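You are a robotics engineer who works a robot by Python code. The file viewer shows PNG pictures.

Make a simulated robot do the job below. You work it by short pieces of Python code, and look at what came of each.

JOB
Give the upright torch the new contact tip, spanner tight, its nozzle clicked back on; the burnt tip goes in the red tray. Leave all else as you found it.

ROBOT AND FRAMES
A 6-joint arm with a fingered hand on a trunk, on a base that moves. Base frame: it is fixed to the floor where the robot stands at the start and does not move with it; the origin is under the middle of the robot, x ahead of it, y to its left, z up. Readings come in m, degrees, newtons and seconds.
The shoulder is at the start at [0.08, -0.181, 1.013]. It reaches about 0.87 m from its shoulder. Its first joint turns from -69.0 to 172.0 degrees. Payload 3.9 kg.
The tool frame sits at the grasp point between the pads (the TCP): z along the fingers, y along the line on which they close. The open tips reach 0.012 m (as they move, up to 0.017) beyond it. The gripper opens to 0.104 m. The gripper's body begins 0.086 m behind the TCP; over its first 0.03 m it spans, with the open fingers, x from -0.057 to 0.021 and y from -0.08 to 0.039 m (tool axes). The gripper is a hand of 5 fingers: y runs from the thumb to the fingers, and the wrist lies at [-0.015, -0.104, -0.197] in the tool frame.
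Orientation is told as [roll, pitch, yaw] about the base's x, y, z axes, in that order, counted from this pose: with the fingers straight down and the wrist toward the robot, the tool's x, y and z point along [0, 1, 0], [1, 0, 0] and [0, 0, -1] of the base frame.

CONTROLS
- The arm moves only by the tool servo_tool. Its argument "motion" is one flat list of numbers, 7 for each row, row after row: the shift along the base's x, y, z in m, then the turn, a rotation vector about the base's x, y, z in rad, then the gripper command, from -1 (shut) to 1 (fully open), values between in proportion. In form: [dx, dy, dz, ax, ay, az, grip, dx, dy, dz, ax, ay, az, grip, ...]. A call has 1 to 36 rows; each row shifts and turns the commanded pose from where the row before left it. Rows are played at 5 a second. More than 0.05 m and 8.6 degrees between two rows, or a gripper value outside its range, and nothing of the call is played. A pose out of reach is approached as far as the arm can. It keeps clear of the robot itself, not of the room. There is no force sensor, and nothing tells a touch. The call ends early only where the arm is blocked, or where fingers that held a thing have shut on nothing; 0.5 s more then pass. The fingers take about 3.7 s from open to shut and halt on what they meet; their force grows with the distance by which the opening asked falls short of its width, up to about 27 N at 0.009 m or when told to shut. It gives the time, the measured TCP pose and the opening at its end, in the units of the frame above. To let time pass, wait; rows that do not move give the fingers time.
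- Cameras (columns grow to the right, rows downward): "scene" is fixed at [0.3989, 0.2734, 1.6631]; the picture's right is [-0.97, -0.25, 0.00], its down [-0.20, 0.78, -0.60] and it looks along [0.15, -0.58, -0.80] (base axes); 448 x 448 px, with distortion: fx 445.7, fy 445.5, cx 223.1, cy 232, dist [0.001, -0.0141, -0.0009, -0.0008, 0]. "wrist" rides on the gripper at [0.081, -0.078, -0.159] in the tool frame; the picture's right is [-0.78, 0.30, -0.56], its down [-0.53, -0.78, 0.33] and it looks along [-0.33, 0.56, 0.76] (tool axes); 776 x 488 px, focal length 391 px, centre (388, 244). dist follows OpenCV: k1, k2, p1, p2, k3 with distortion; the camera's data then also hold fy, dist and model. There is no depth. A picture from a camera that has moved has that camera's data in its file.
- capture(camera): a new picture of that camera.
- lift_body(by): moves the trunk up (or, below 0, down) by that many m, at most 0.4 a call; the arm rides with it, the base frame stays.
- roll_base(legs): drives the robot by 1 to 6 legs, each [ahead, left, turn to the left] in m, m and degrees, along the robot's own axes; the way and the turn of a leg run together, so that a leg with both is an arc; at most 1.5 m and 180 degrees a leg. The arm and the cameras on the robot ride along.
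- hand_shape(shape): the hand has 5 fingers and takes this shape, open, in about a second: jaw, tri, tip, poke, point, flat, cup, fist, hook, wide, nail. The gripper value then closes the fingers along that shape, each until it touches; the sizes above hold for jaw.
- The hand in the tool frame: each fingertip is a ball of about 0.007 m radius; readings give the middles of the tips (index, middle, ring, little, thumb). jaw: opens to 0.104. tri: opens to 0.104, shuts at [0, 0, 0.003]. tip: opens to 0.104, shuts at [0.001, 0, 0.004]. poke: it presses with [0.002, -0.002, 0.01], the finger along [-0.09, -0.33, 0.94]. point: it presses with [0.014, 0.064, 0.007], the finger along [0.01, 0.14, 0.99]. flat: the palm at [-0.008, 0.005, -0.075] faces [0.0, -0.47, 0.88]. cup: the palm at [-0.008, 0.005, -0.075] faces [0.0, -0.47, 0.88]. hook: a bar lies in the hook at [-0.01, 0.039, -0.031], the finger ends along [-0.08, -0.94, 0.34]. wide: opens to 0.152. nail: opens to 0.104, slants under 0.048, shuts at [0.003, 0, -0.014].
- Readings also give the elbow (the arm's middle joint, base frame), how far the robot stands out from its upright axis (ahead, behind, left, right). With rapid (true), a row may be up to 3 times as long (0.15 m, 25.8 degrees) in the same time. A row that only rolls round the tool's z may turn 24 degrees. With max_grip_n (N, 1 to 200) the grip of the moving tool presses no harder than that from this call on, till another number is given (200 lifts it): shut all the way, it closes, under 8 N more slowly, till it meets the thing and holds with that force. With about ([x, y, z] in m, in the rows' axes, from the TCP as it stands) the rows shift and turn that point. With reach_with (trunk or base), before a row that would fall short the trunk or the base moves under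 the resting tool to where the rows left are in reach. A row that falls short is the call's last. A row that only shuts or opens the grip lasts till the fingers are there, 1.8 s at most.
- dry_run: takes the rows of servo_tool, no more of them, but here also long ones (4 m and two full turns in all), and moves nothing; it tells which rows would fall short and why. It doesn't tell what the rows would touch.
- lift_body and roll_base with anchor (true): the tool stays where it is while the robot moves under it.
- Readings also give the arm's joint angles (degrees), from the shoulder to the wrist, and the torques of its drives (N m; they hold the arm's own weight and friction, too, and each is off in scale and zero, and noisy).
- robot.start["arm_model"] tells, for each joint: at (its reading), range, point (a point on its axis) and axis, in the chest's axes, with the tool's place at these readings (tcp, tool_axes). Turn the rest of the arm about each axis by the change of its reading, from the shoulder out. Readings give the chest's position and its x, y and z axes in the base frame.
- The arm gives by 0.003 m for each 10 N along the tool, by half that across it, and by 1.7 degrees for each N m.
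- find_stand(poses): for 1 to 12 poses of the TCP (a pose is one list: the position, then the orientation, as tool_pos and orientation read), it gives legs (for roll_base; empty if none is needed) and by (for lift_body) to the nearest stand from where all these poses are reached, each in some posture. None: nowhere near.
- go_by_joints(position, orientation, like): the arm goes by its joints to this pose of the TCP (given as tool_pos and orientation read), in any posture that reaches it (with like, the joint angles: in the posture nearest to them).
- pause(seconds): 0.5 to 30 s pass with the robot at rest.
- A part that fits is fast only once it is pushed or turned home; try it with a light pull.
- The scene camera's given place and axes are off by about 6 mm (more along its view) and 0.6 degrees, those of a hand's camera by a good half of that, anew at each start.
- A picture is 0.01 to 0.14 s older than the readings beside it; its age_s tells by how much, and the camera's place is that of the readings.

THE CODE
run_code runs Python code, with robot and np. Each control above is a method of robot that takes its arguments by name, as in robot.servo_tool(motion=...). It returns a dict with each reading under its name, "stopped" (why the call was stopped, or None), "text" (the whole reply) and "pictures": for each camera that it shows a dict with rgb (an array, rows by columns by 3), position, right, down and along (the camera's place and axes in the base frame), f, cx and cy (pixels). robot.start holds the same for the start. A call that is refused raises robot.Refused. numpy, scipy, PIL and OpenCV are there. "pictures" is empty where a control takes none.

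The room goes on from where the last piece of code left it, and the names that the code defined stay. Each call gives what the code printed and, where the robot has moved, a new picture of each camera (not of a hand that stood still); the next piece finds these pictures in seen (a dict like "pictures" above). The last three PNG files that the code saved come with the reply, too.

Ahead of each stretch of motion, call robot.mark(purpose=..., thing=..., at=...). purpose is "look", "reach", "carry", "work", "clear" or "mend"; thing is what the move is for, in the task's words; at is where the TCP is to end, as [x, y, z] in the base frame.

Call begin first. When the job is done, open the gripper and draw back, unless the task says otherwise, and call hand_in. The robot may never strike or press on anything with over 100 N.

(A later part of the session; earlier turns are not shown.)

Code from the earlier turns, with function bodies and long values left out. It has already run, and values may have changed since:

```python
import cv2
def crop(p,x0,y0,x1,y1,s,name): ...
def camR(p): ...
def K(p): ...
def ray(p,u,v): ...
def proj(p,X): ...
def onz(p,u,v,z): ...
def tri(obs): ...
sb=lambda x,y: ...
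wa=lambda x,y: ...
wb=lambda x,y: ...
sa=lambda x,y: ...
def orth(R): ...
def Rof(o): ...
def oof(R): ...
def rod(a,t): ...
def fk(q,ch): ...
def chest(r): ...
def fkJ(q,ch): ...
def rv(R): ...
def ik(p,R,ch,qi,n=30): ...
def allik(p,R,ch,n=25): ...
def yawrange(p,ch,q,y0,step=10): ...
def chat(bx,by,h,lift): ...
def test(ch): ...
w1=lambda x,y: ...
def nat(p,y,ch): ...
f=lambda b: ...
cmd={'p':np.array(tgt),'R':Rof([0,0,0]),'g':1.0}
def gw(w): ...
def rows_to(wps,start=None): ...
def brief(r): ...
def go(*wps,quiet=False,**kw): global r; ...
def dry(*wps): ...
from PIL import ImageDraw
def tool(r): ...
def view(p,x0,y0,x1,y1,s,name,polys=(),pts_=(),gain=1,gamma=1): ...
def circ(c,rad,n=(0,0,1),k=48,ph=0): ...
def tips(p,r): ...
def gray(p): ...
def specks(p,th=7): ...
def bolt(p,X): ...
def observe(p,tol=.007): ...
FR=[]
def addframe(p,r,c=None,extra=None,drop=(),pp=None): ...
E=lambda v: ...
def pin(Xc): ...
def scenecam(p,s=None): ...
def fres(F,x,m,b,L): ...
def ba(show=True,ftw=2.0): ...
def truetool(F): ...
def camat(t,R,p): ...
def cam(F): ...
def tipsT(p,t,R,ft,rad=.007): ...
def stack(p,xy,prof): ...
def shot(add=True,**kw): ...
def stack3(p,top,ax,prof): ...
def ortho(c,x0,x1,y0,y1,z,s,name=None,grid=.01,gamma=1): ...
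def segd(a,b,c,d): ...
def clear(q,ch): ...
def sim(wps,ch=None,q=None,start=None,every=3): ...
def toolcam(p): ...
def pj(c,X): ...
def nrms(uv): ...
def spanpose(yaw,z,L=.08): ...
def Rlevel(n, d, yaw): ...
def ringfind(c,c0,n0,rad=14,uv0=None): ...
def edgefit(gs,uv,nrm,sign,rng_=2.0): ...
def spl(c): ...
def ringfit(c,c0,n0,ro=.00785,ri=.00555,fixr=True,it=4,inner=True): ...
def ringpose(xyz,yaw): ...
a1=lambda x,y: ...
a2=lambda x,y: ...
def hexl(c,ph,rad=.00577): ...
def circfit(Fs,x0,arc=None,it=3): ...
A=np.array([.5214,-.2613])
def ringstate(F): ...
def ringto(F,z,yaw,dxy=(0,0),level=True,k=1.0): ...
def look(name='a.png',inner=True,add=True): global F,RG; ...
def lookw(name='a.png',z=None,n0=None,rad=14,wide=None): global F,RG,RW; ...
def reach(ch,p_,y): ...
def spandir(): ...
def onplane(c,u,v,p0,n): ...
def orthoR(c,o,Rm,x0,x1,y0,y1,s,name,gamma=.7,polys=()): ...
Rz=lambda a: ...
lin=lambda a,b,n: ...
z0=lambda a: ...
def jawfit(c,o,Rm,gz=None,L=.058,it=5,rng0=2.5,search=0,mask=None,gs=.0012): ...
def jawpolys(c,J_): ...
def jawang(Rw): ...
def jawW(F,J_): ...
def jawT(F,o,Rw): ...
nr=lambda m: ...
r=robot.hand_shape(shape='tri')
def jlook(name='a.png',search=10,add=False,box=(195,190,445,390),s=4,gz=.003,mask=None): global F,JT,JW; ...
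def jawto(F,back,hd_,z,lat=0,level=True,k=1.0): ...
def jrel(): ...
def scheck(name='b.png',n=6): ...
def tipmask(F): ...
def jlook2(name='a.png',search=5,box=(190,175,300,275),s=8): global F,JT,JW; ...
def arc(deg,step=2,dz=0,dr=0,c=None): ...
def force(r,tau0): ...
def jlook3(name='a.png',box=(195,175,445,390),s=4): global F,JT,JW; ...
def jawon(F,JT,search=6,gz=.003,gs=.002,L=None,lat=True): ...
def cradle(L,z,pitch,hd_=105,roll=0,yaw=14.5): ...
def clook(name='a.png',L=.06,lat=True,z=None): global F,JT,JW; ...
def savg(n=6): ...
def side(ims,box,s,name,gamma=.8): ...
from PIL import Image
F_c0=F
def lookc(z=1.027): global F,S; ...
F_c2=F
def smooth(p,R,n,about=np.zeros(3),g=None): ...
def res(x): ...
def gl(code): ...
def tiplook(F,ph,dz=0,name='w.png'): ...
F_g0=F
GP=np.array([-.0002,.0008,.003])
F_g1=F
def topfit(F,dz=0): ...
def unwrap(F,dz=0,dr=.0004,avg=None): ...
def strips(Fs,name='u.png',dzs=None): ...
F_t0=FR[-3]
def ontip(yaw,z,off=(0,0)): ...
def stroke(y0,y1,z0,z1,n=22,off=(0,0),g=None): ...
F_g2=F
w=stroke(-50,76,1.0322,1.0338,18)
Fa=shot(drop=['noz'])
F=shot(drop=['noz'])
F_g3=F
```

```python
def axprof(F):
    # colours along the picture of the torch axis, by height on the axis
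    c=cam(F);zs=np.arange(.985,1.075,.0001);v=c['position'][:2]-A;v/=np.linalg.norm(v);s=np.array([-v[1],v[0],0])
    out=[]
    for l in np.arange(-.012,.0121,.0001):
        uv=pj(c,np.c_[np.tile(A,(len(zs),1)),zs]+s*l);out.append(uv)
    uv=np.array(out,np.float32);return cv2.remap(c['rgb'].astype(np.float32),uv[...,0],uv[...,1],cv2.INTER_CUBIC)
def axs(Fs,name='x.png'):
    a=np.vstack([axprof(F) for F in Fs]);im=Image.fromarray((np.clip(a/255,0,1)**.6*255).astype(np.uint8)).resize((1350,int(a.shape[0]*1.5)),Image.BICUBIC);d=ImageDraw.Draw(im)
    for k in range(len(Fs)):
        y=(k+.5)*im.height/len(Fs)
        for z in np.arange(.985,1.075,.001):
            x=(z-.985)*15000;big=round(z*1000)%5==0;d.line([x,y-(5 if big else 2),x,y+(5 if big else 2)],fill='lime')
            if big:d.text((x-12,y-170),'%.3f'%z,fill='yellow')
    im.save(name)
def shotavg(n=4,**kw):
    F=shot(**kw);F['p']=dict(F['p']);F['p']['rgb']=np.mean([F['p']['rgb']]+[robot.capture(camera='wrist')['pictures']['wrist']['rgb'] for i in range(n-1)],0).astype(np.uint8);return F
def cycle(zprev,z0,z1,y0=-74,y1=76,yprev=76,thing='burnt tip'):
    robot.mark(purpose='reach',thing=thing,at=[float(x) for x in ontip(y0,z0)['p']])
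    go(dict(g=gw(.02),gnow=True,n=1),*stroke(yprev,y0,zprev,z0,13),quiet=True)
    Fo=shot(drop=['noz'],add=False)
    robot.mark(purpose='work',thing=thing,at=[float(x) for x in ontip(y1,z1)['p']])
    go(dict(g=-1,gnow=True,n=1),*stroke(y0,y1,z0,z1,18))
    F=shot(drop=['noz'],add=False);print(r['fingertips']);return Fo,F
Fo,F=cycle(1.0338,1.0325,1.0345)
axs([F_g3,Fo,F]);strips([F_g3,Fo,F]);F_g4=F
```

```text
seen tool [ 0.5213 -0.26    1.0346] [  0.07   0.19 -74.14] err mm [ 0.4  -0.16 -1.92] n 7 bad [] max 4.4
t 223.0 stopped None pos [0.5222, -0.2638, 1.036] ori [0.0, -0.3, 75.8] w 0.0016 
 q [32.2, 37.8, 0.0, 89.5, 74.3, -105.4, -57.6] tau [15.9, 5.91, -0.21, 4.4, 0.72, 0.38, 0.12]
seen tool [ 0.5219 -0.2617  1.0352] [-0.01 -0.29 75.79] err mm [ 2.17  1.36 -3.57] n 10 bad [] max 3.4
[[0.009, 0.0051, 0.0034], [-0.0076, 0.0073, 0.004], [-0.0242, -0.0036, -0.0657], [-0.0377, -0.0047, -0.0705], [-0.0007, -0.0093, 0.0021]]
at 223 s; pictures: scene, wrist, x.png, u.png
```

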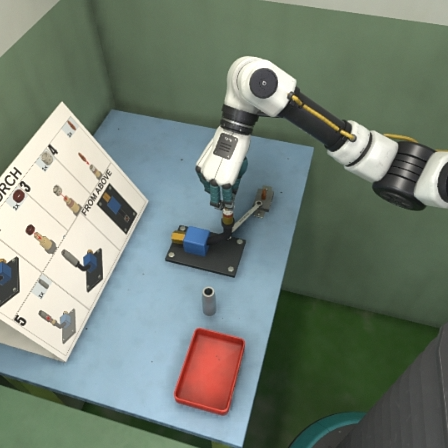

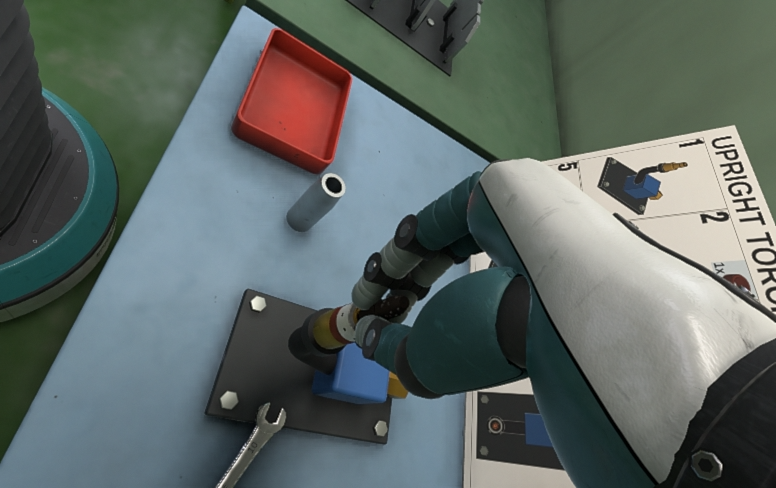

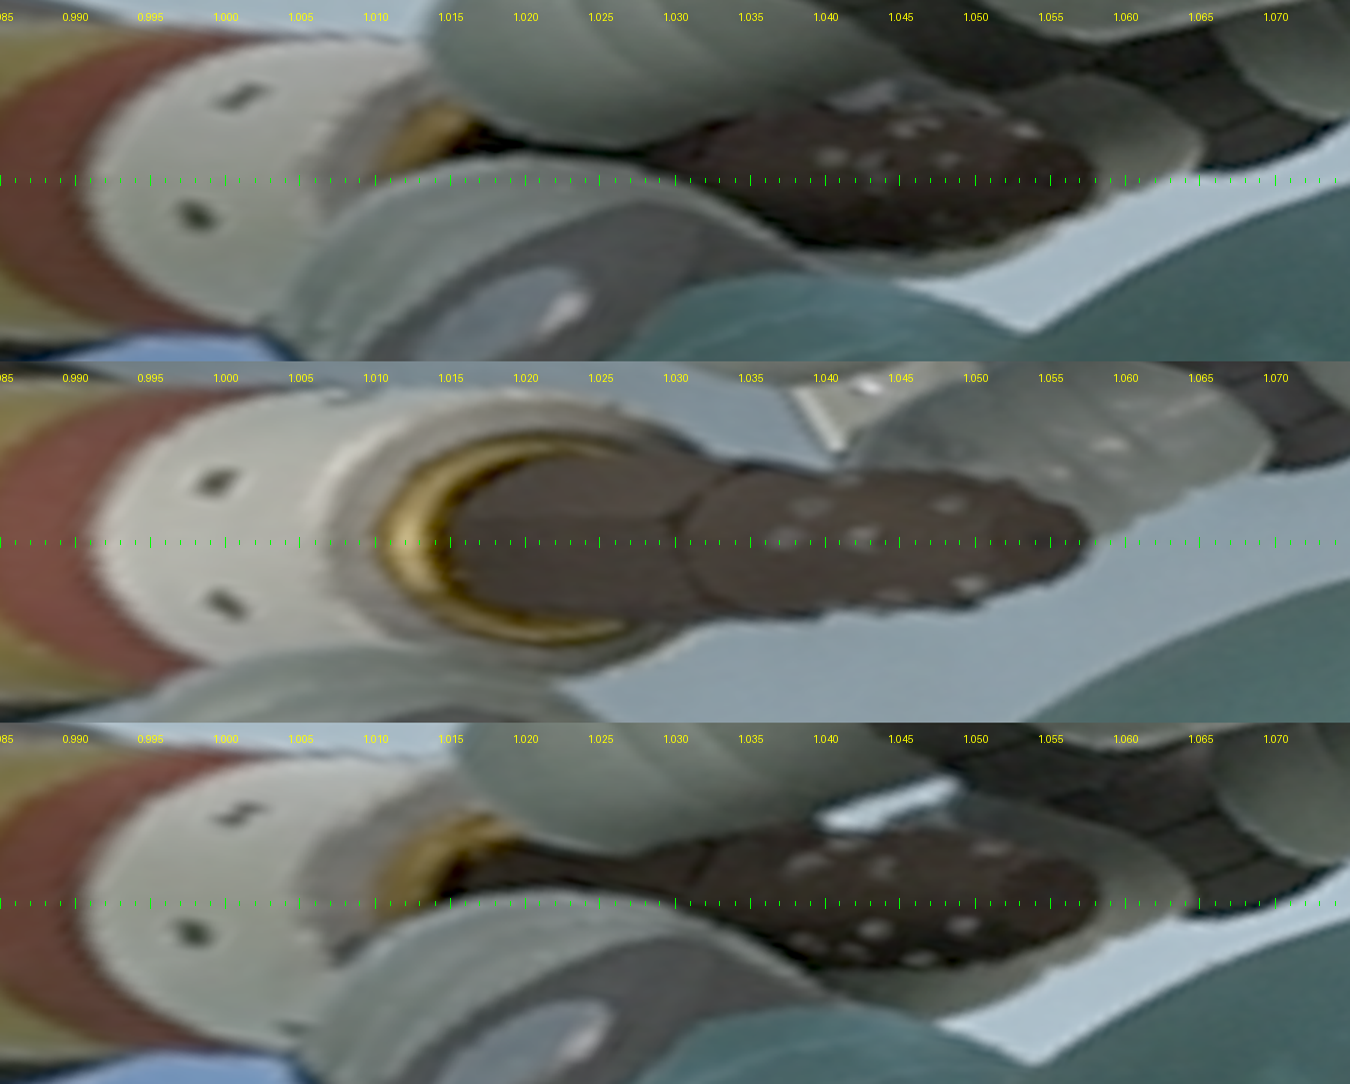

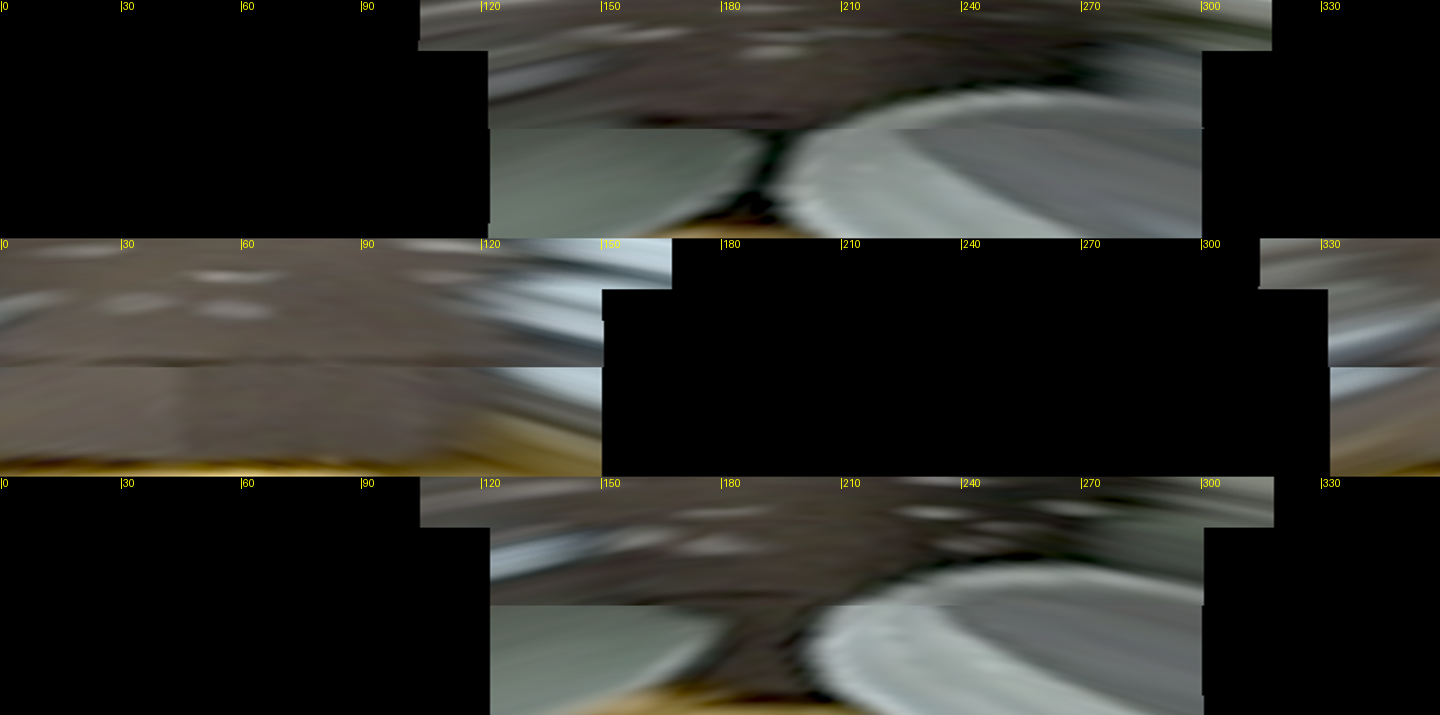

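```python
Fo,F=cycle(1.0345,1.0328,1.0345,y0=-50)
axs([F_g4,Fo,F]);strips([Fo,F]);F_g5=F
```

```text
seen tool [ 0.5218 -0.261   1.0353] [ -0.04  -0.22 -49.82] err mm [ 1.21 -0.6  -1.43] n 8 bad [] max 1.8
t 232.5 stopped None pos [0.5205, -0.2634, 1.0353] ori [-0.3, -0.4, 75.9] w 0.0022 
 q [32.1, 38.0, 0.0, 89.7, 74.5, -105.3, -57.7] tau [16.25, 6.49, -0.4, 5.05, 0.2, 0.38, 0.14]
seen tool [ 0.5213 -0.2621  1.0358] [-0.29 -0.35 75.94] err mm [ 1.6   0.94 -3.03] n 9 bad [] max 3.2
[[0.0087, 0.0072, 0.0036], [-0.0091, 0.0072, 0.0034], [-0.0243, -0.0043, -0.0653], [-0.037, -0.006, -0.0697], [-0.0014, -0.0089, 0.003]]
at 232 s; pictures: scene, wrist, x.png, u.png
```

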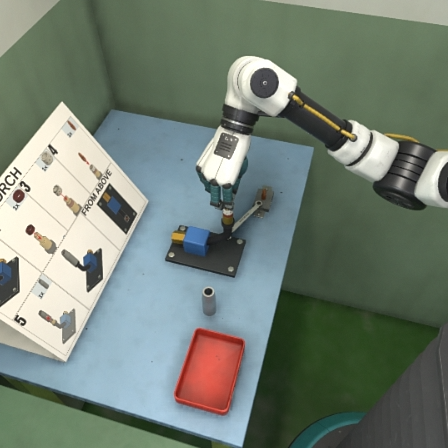

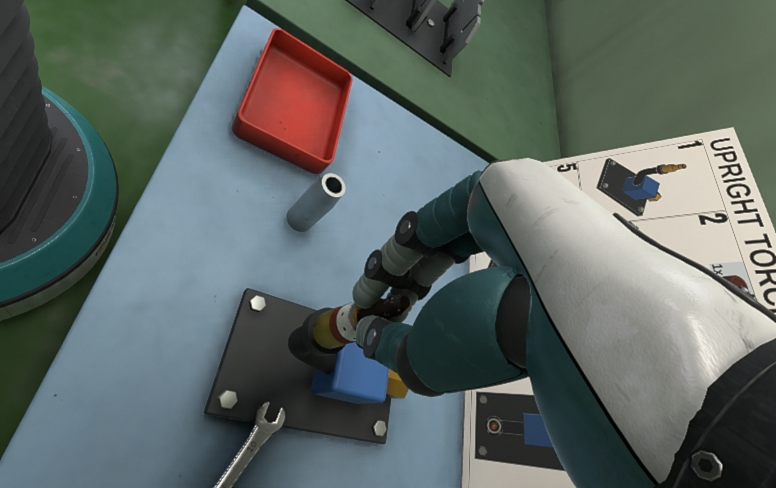

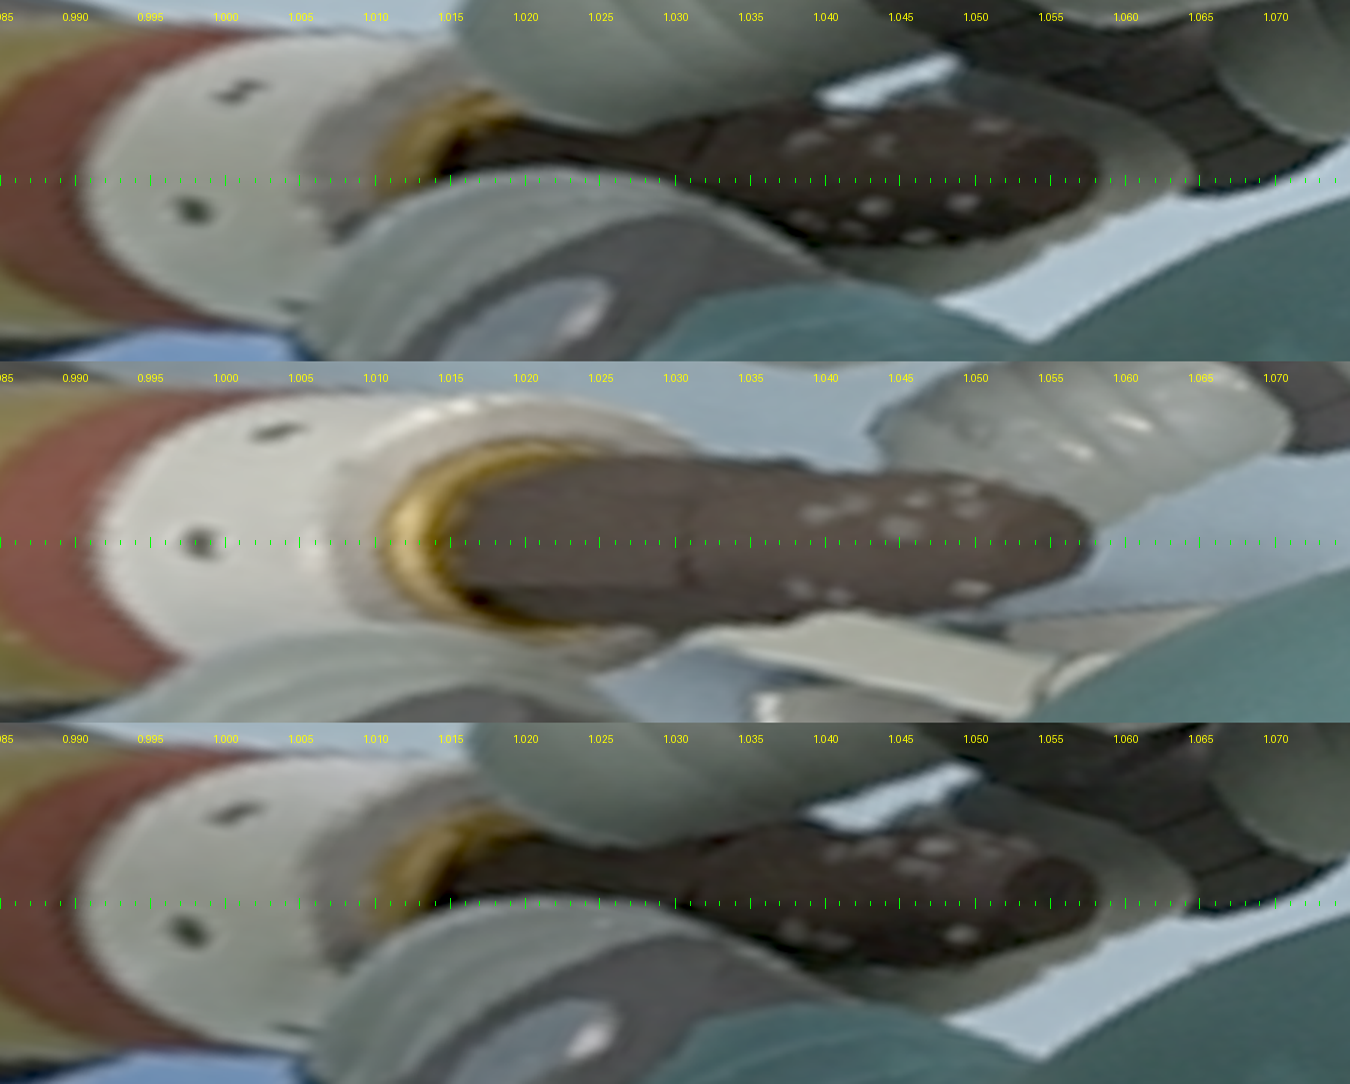

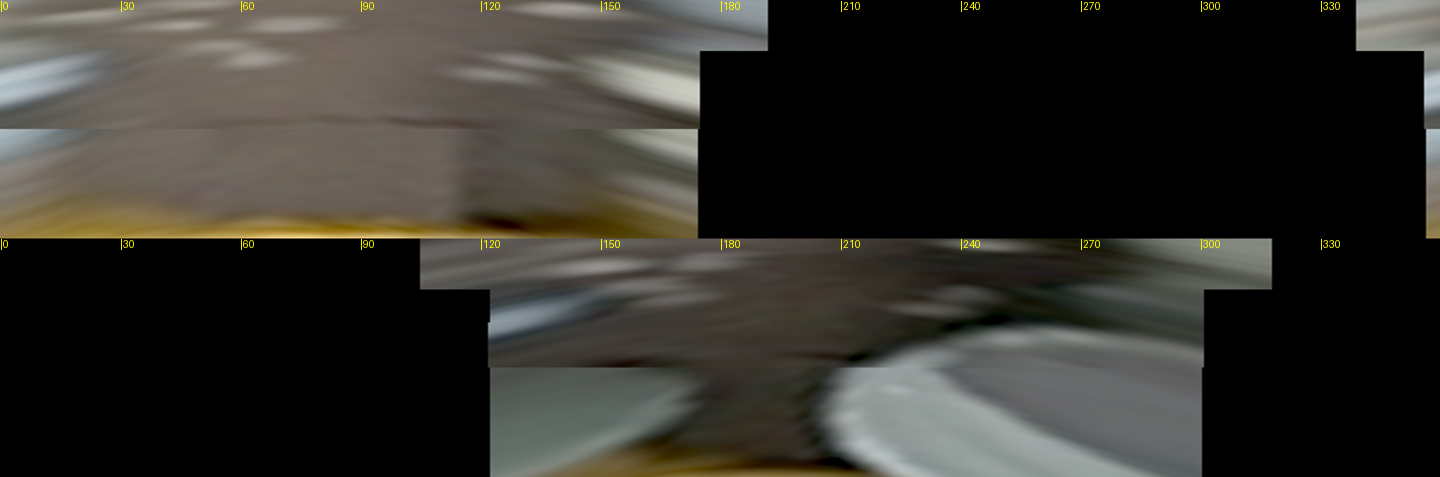

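```python
Fo,F=cycle(1.0345,1.0335,1.035,y0=-77,y1=78)
axs([F_g5,Fo,F]);strips([Fo,F]);F_g6=F
```

```text
seen tool [ 0.5221 -0.2595  1.0359] [ -0.33   0.05 -77.18] err mm [ 1.14  0.42 -1.58] n 6 bad [] max 1.1
t 241.7 stopped None pos [0.5203, -0.2639, 1.0364] ori [-0.1, 0.0, 78.1] w 0.0012 
 q [33.2, 37.3, 0.0, 88.6, 74.2, -107.2, -59.7] tau [16.31, 4.21, -0.39, 4.95, 0.97, 0.44, 0.02]
seen tool [ 0.5211 -0.2631  1.0366] [-0.15 -0.02 78.06] err mm [ 1.39 -0.02 -2.68] n 10 bad [] max 3.5
[[0.008, 0.0082, 0.0027], [-0.0083, 0.0079, 0.0039], [-0.0251, -0.0044, -0.0665], [-0.0371, -0.0061, -0.0715], [-0.001, -0.0082, 0.0031]]
at 242 s; pictures: scene, wrist, x.png, u.png
```

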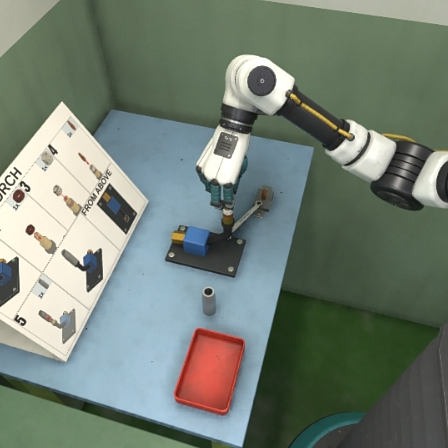

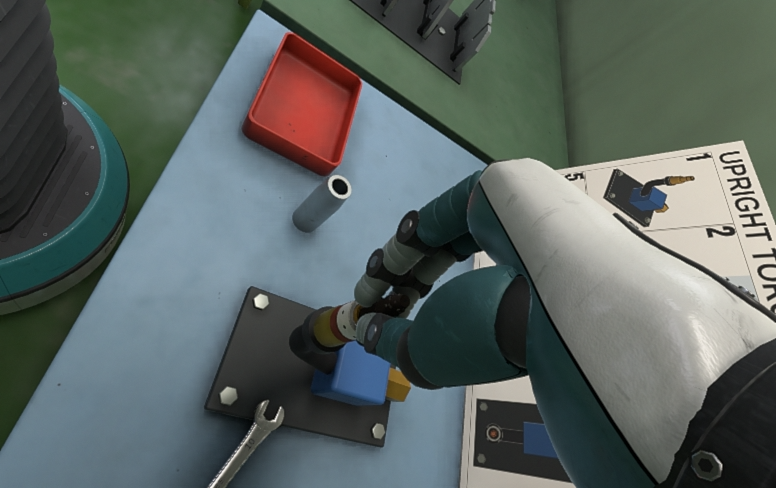

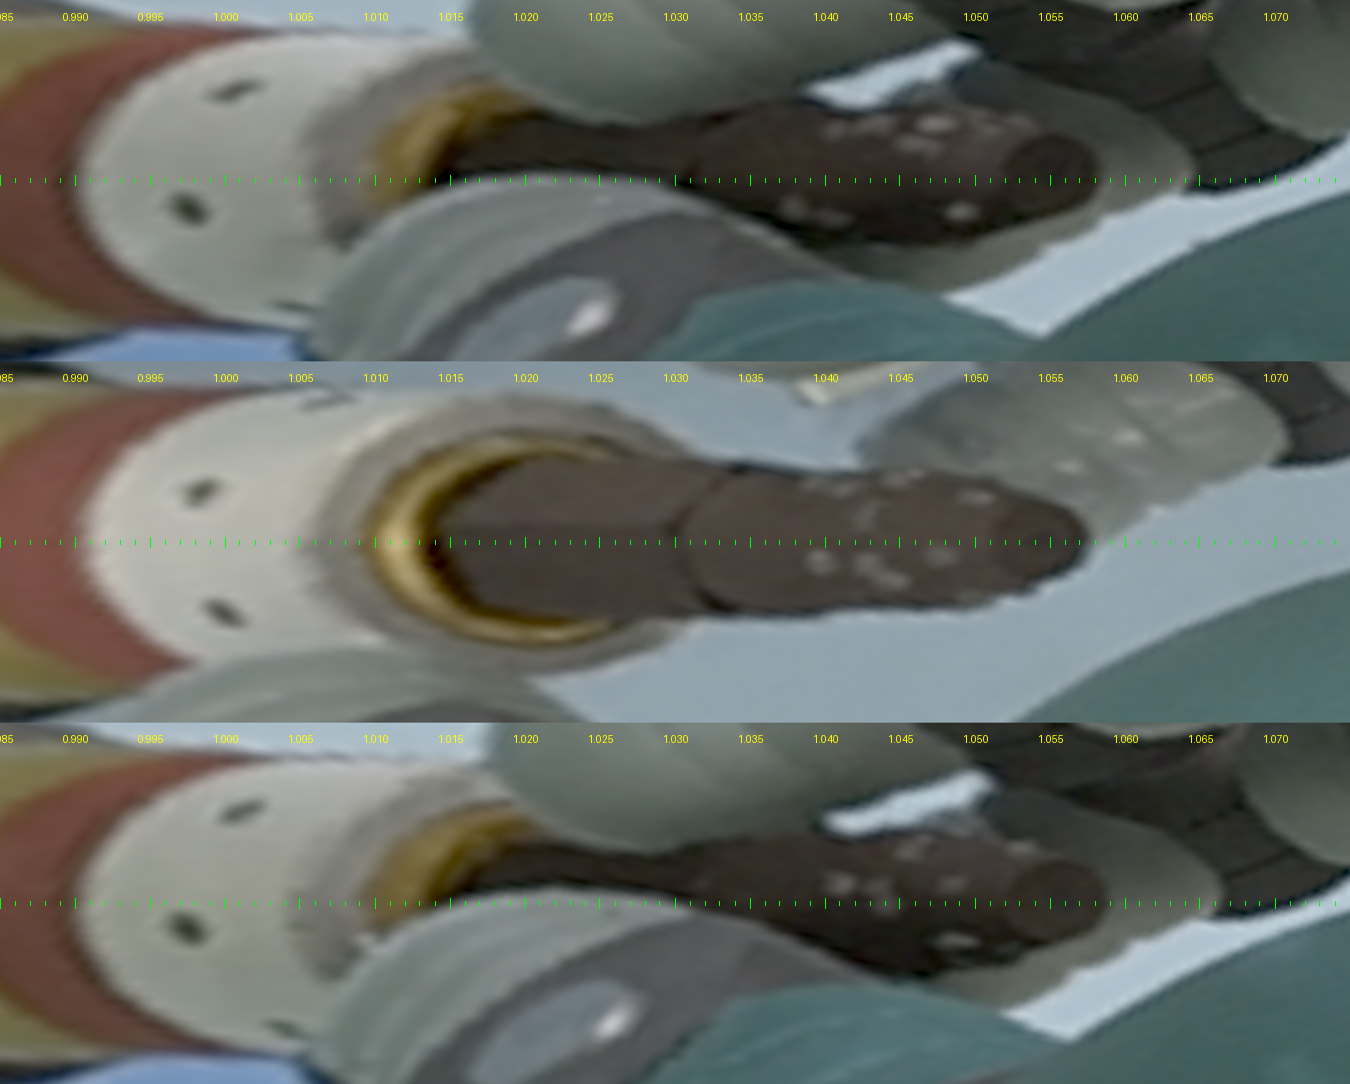

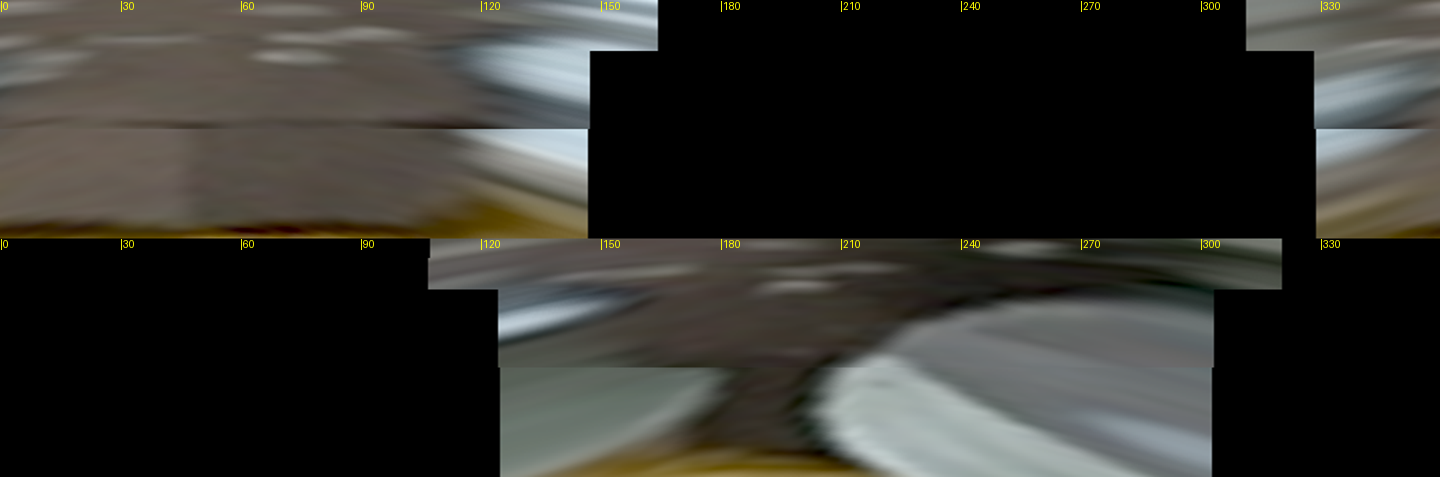

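```python
Fo,F=cycle(1.035,1.0338,1.0353,y0=-58,y1=78,yprev=78)
axs([F_g6,Fo,F]);strips([Fo,F]);F_g7=F
```

```text
seen tool [ 0.5213 -0.2596  1.037 ] [ -0.1   -0.26 -58.29] err mm [ 0.67  0.54 -0.72] n 9 bad [] max 2.0
t 250.9 stopped None pos [0.5214, -0.2623, 1.0381] ori [0.0, -0.4, 78.1] w 0.0041 
 q [33.2, 37.4, 0.0, 88.7, 74.6, -107.0, -59.5] tau [15.5, 4.86, -0.25, 4.68, 0.92, 0.25, 0.18]
seen tool [ 0.5217 -0.2616  1.0373] [-0.07 -0.38 78.05] err mm [ 1.92  1.48 -2.29] n 10 bad [] max 3.3
[[0.0086, 0.0069, 0.0033], [-0.0092, 0.007, 0.0048], [-0.0252, -0.0036, -0.0655], [-0.0371, -0.0066, -0.071], [-0.0008, -0.0094, 0.0018]]
at 251 s; pictures: scene, wrist, x.png, u.png
```

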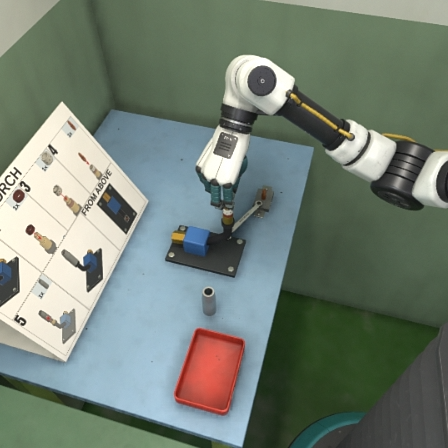

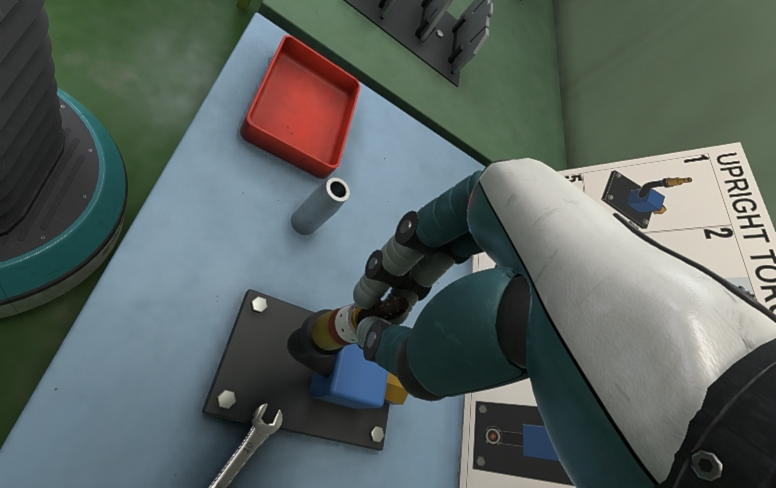

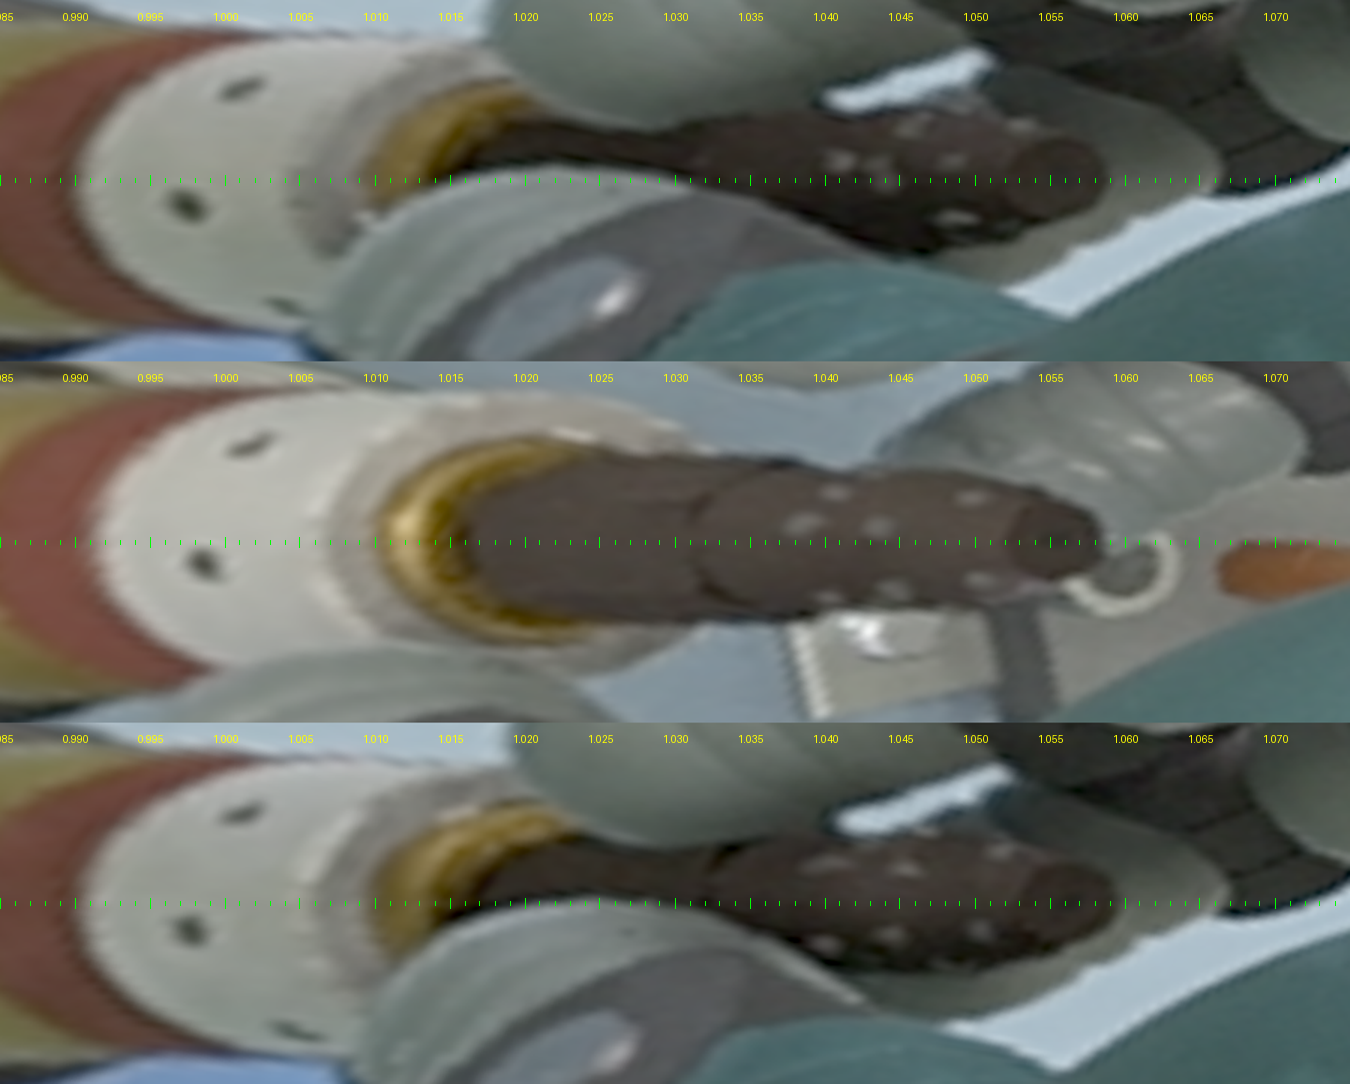

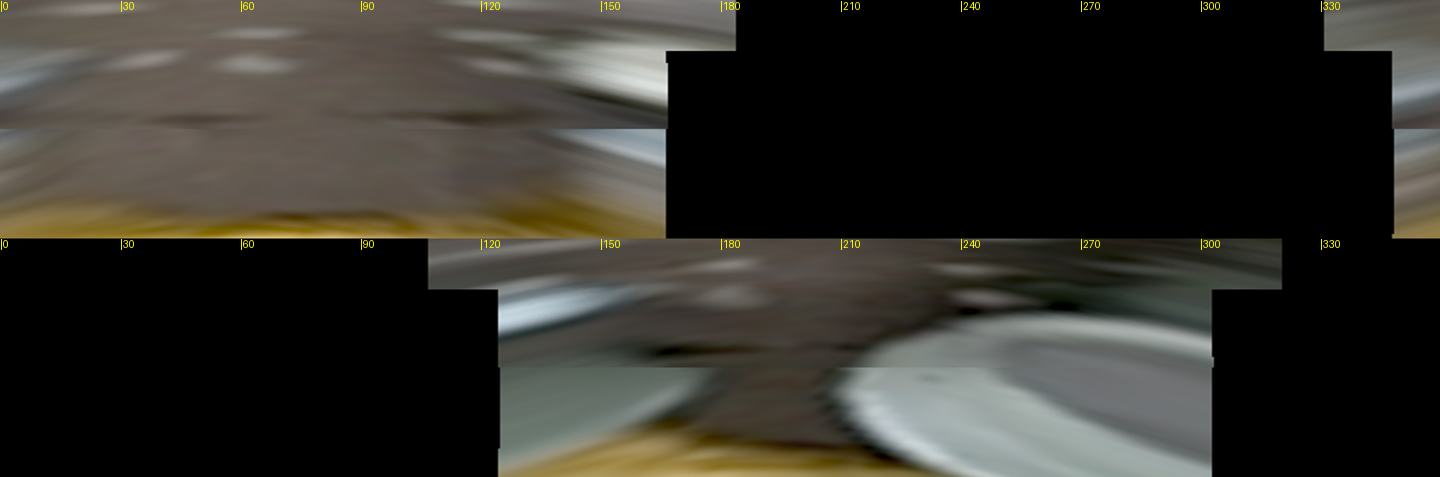

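```python
go(dict(p=cmd['p']+[0,0,.003],n=3))
F=shot(drop=['noz'],add=False);print(r['fingertips'])
axs([F_g7,F]);F_g8=F
```

```text
t 251.7 stopped None pos [0.5222, -0.2638, 1.0387] ori [-0.1, -0.3, 78.2] w 0.0031 
 q [33.4, 37.5, 0.0, 88.8, 74.8, -107.3, -59.3] tau [17.21, 6.11, -0.37, 5.75, 1.13, 0.35, 0.24]
seen tool [ 0.5214 -0.2616  1.0391] [-0.01 -0.35 78.2 ] err mm [ 1.62  1.44 -3.49] n 9 bad [] max 3.5
[[0.0086, 0.0069, 0.0033], [-0.0092, 0.007, 0.0048], [-0.0252, -0.0036, -0.0655], [-0.0371, -0.0066, -0.071], [-0.0021, -0.0085, 0.0017]]
at 252 s; pictures: scene, wrist, x.png
```

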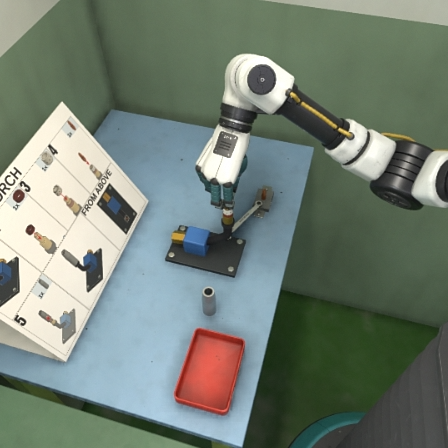

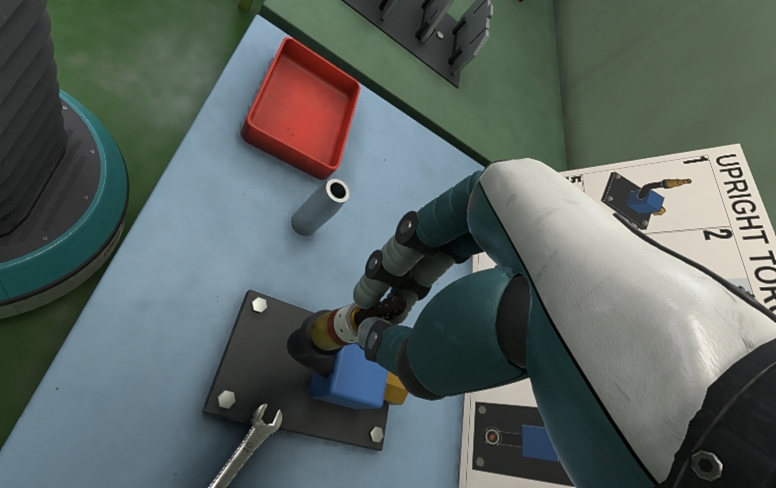

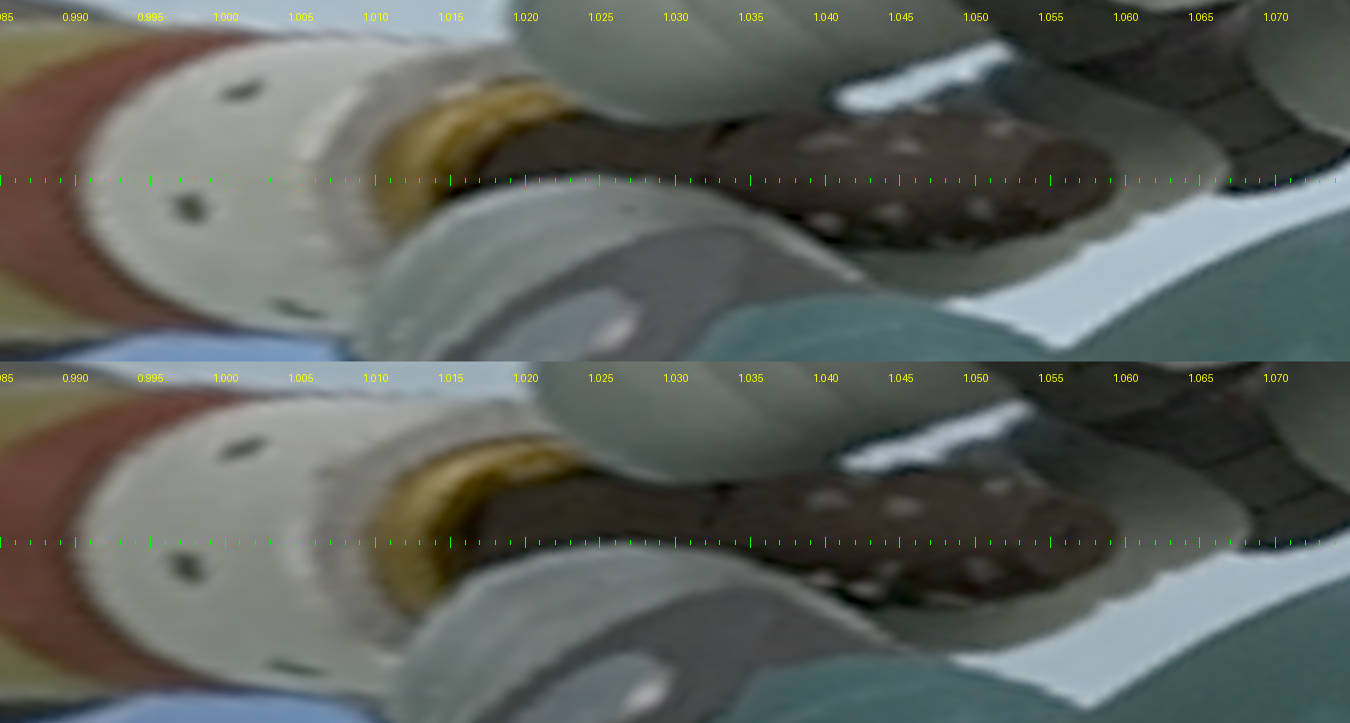

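```python
Fo,F=cycle(1.038,1.034,1.0365,y0=-58,y1=78,yprev=78)
axs([F_g8,Fo,F]);strips([Fo,F]);F_g9=F
```

```text
seen tool [ 0.5214 -0.26    1.0378] [ -0.09  -0.19 -57.9 ] err mm [ 0.77  0.15 -0.13] n 9 bad [] max 1.4
t 260.8 stopped None pos [0.5208, -0.263, 1.0373] ori [-0.2, -0.2, 78.1] w 0.0 
 q [33.1, 37.4, 0.0, 89.1, 74.5, -107.1, -59.3] tau [15.02, 5.49, -0.54, 4.83, 0.39, 0.26, 0.22]
seen tool [ 0.5208 -0.2614  1.0382] [-0.18 -0.18 78.09] err mm [ 1.04  1.69 -2.58] n 9 bad [] max 2.7
[[0.0076, 0.004, 0.004], [-0.0095, 0.0064, 0.004], [-0.0253, -0.0042, -0.0655], [-0.0368, -0.006, -0.071], [-0.0009, -0.0095, 0.0037]]
at 261 s; pictures: scene, wrist, x.png, u.png
```

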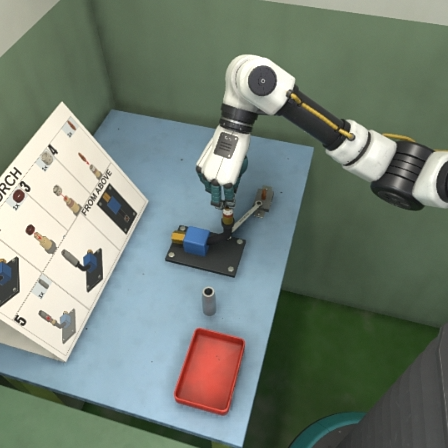

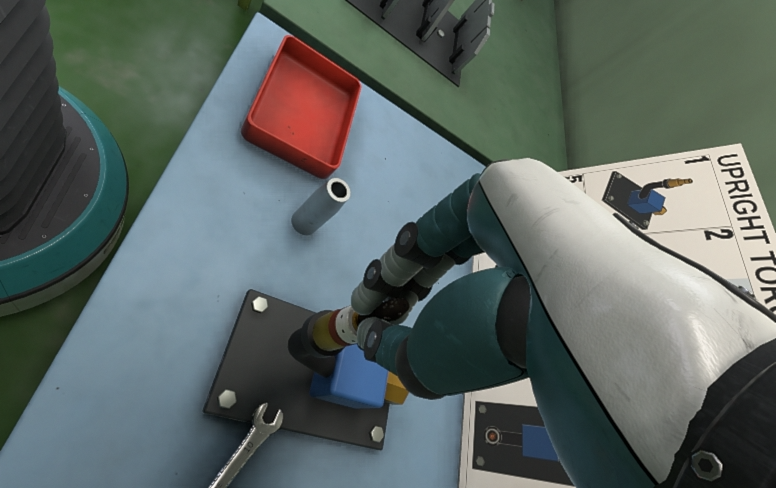

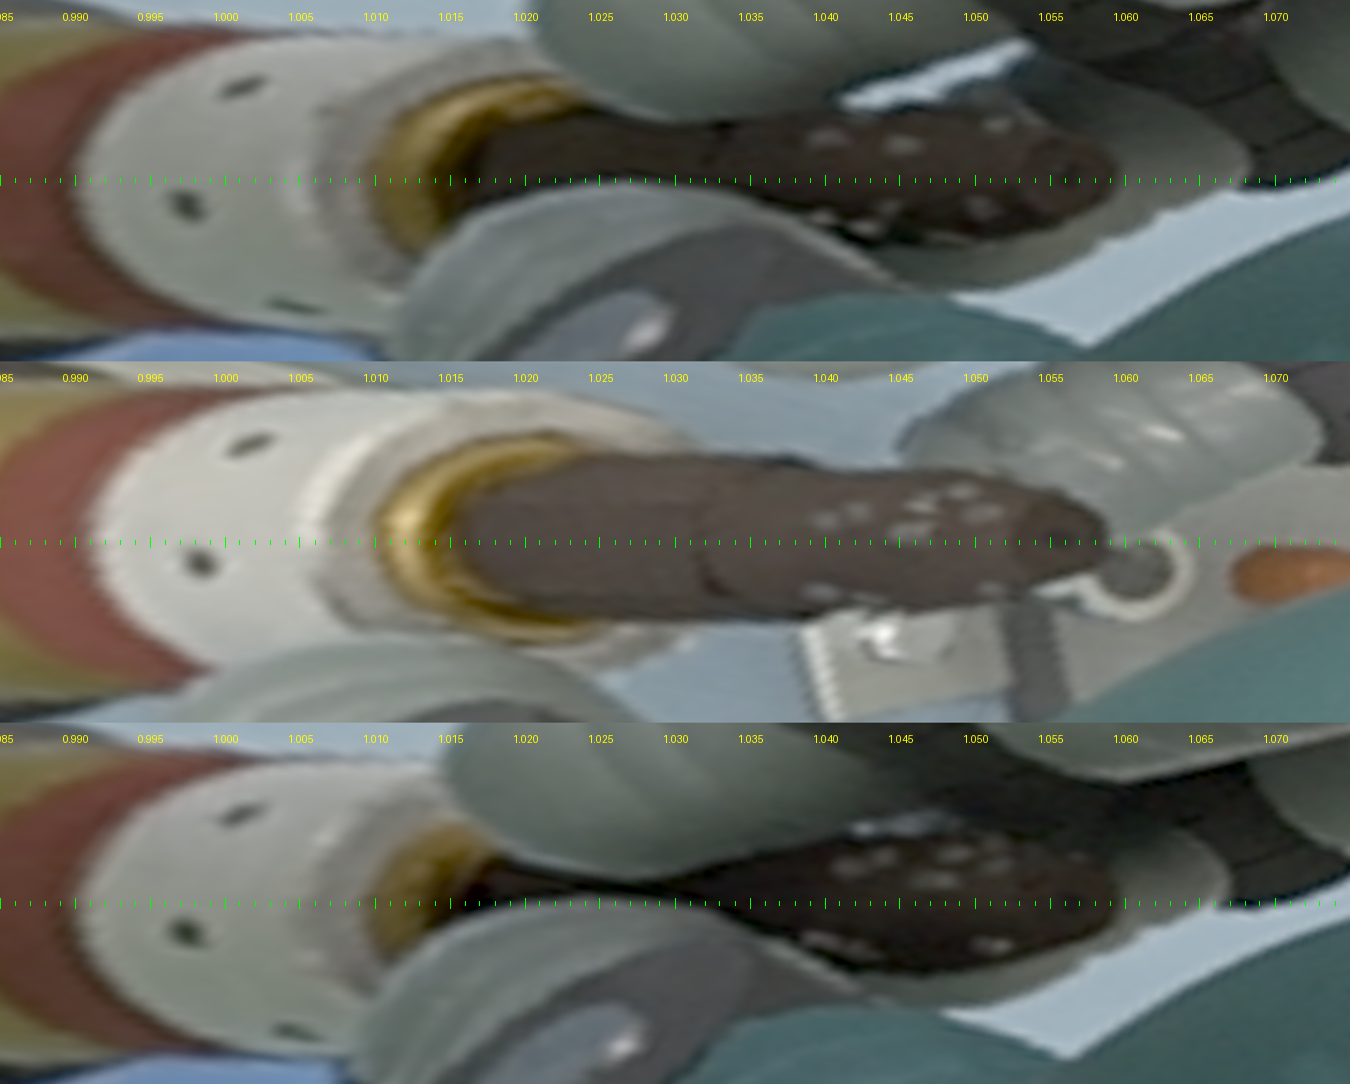

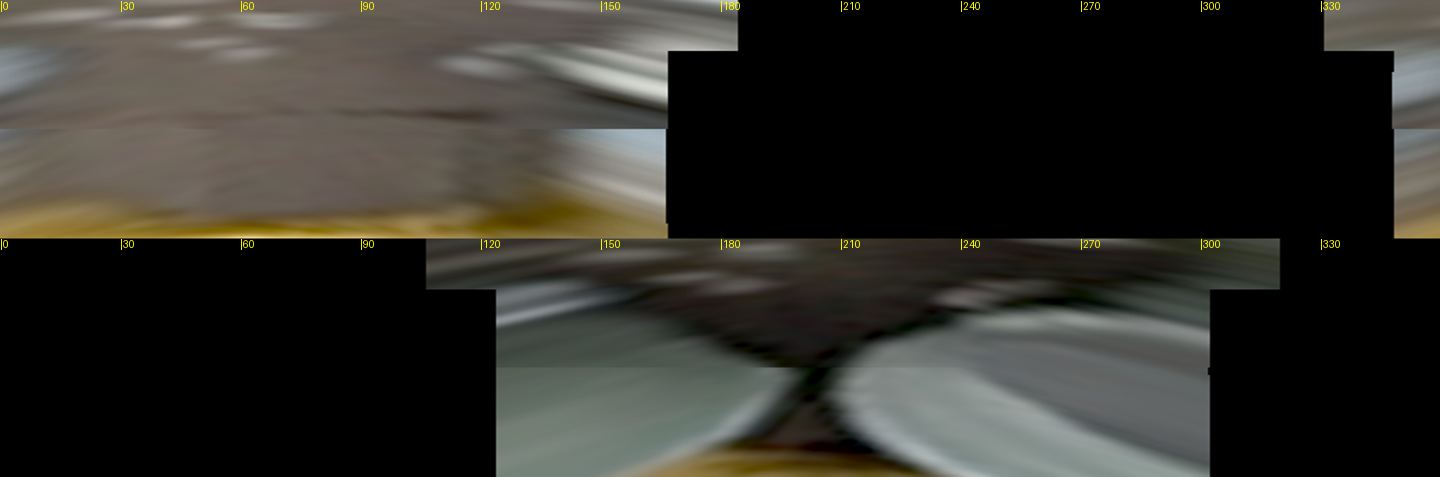

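```python
GP=np.array([.0003,.0008,.003])
Fo,F=cycle(1.0355,1.0338,1.0365,y0=-55,y1=78,yprev=78)
axs([F_g9,Fo,F]);strips([Fo,F]);F_g10=F
```

```text
seen tool [ 0.5208 -0.2594  1.0356] [  0.02  -0.09 -54.87] err mm [ 0.58  1.14 -2.18] n 8 bad [] max 1.9
t 270.0 stopped None pos [0.5211, -0.262, 1.0364] ori [-0.1, -0.6, 78.2] w 0.0003 
 q [33.4, 37.3, 0.0, 88.2, 74.5, -107.2, -59.9] tau [17.11, 5.39, -0.23, 4.64, 0.57, 0.63, 0.12]
seen tool [ 0.5216 -0.2618  1.037 ] [-0.11 -0.51 78.06] err mm [ 1.34  1.32 -3.8 ] n 9 bad [] max 2.1
[[0.0094, 0.0045, 0.0047], [-0.0091, 0.0059, 0.004], [-0.0262, -0.0037, -0.0664], [-0.0377, -0.0057, -0.07], [0.0002, -0.0093, 0.0029]]
at 270 s; pictures: scene, wrist, x.png, u.png
```

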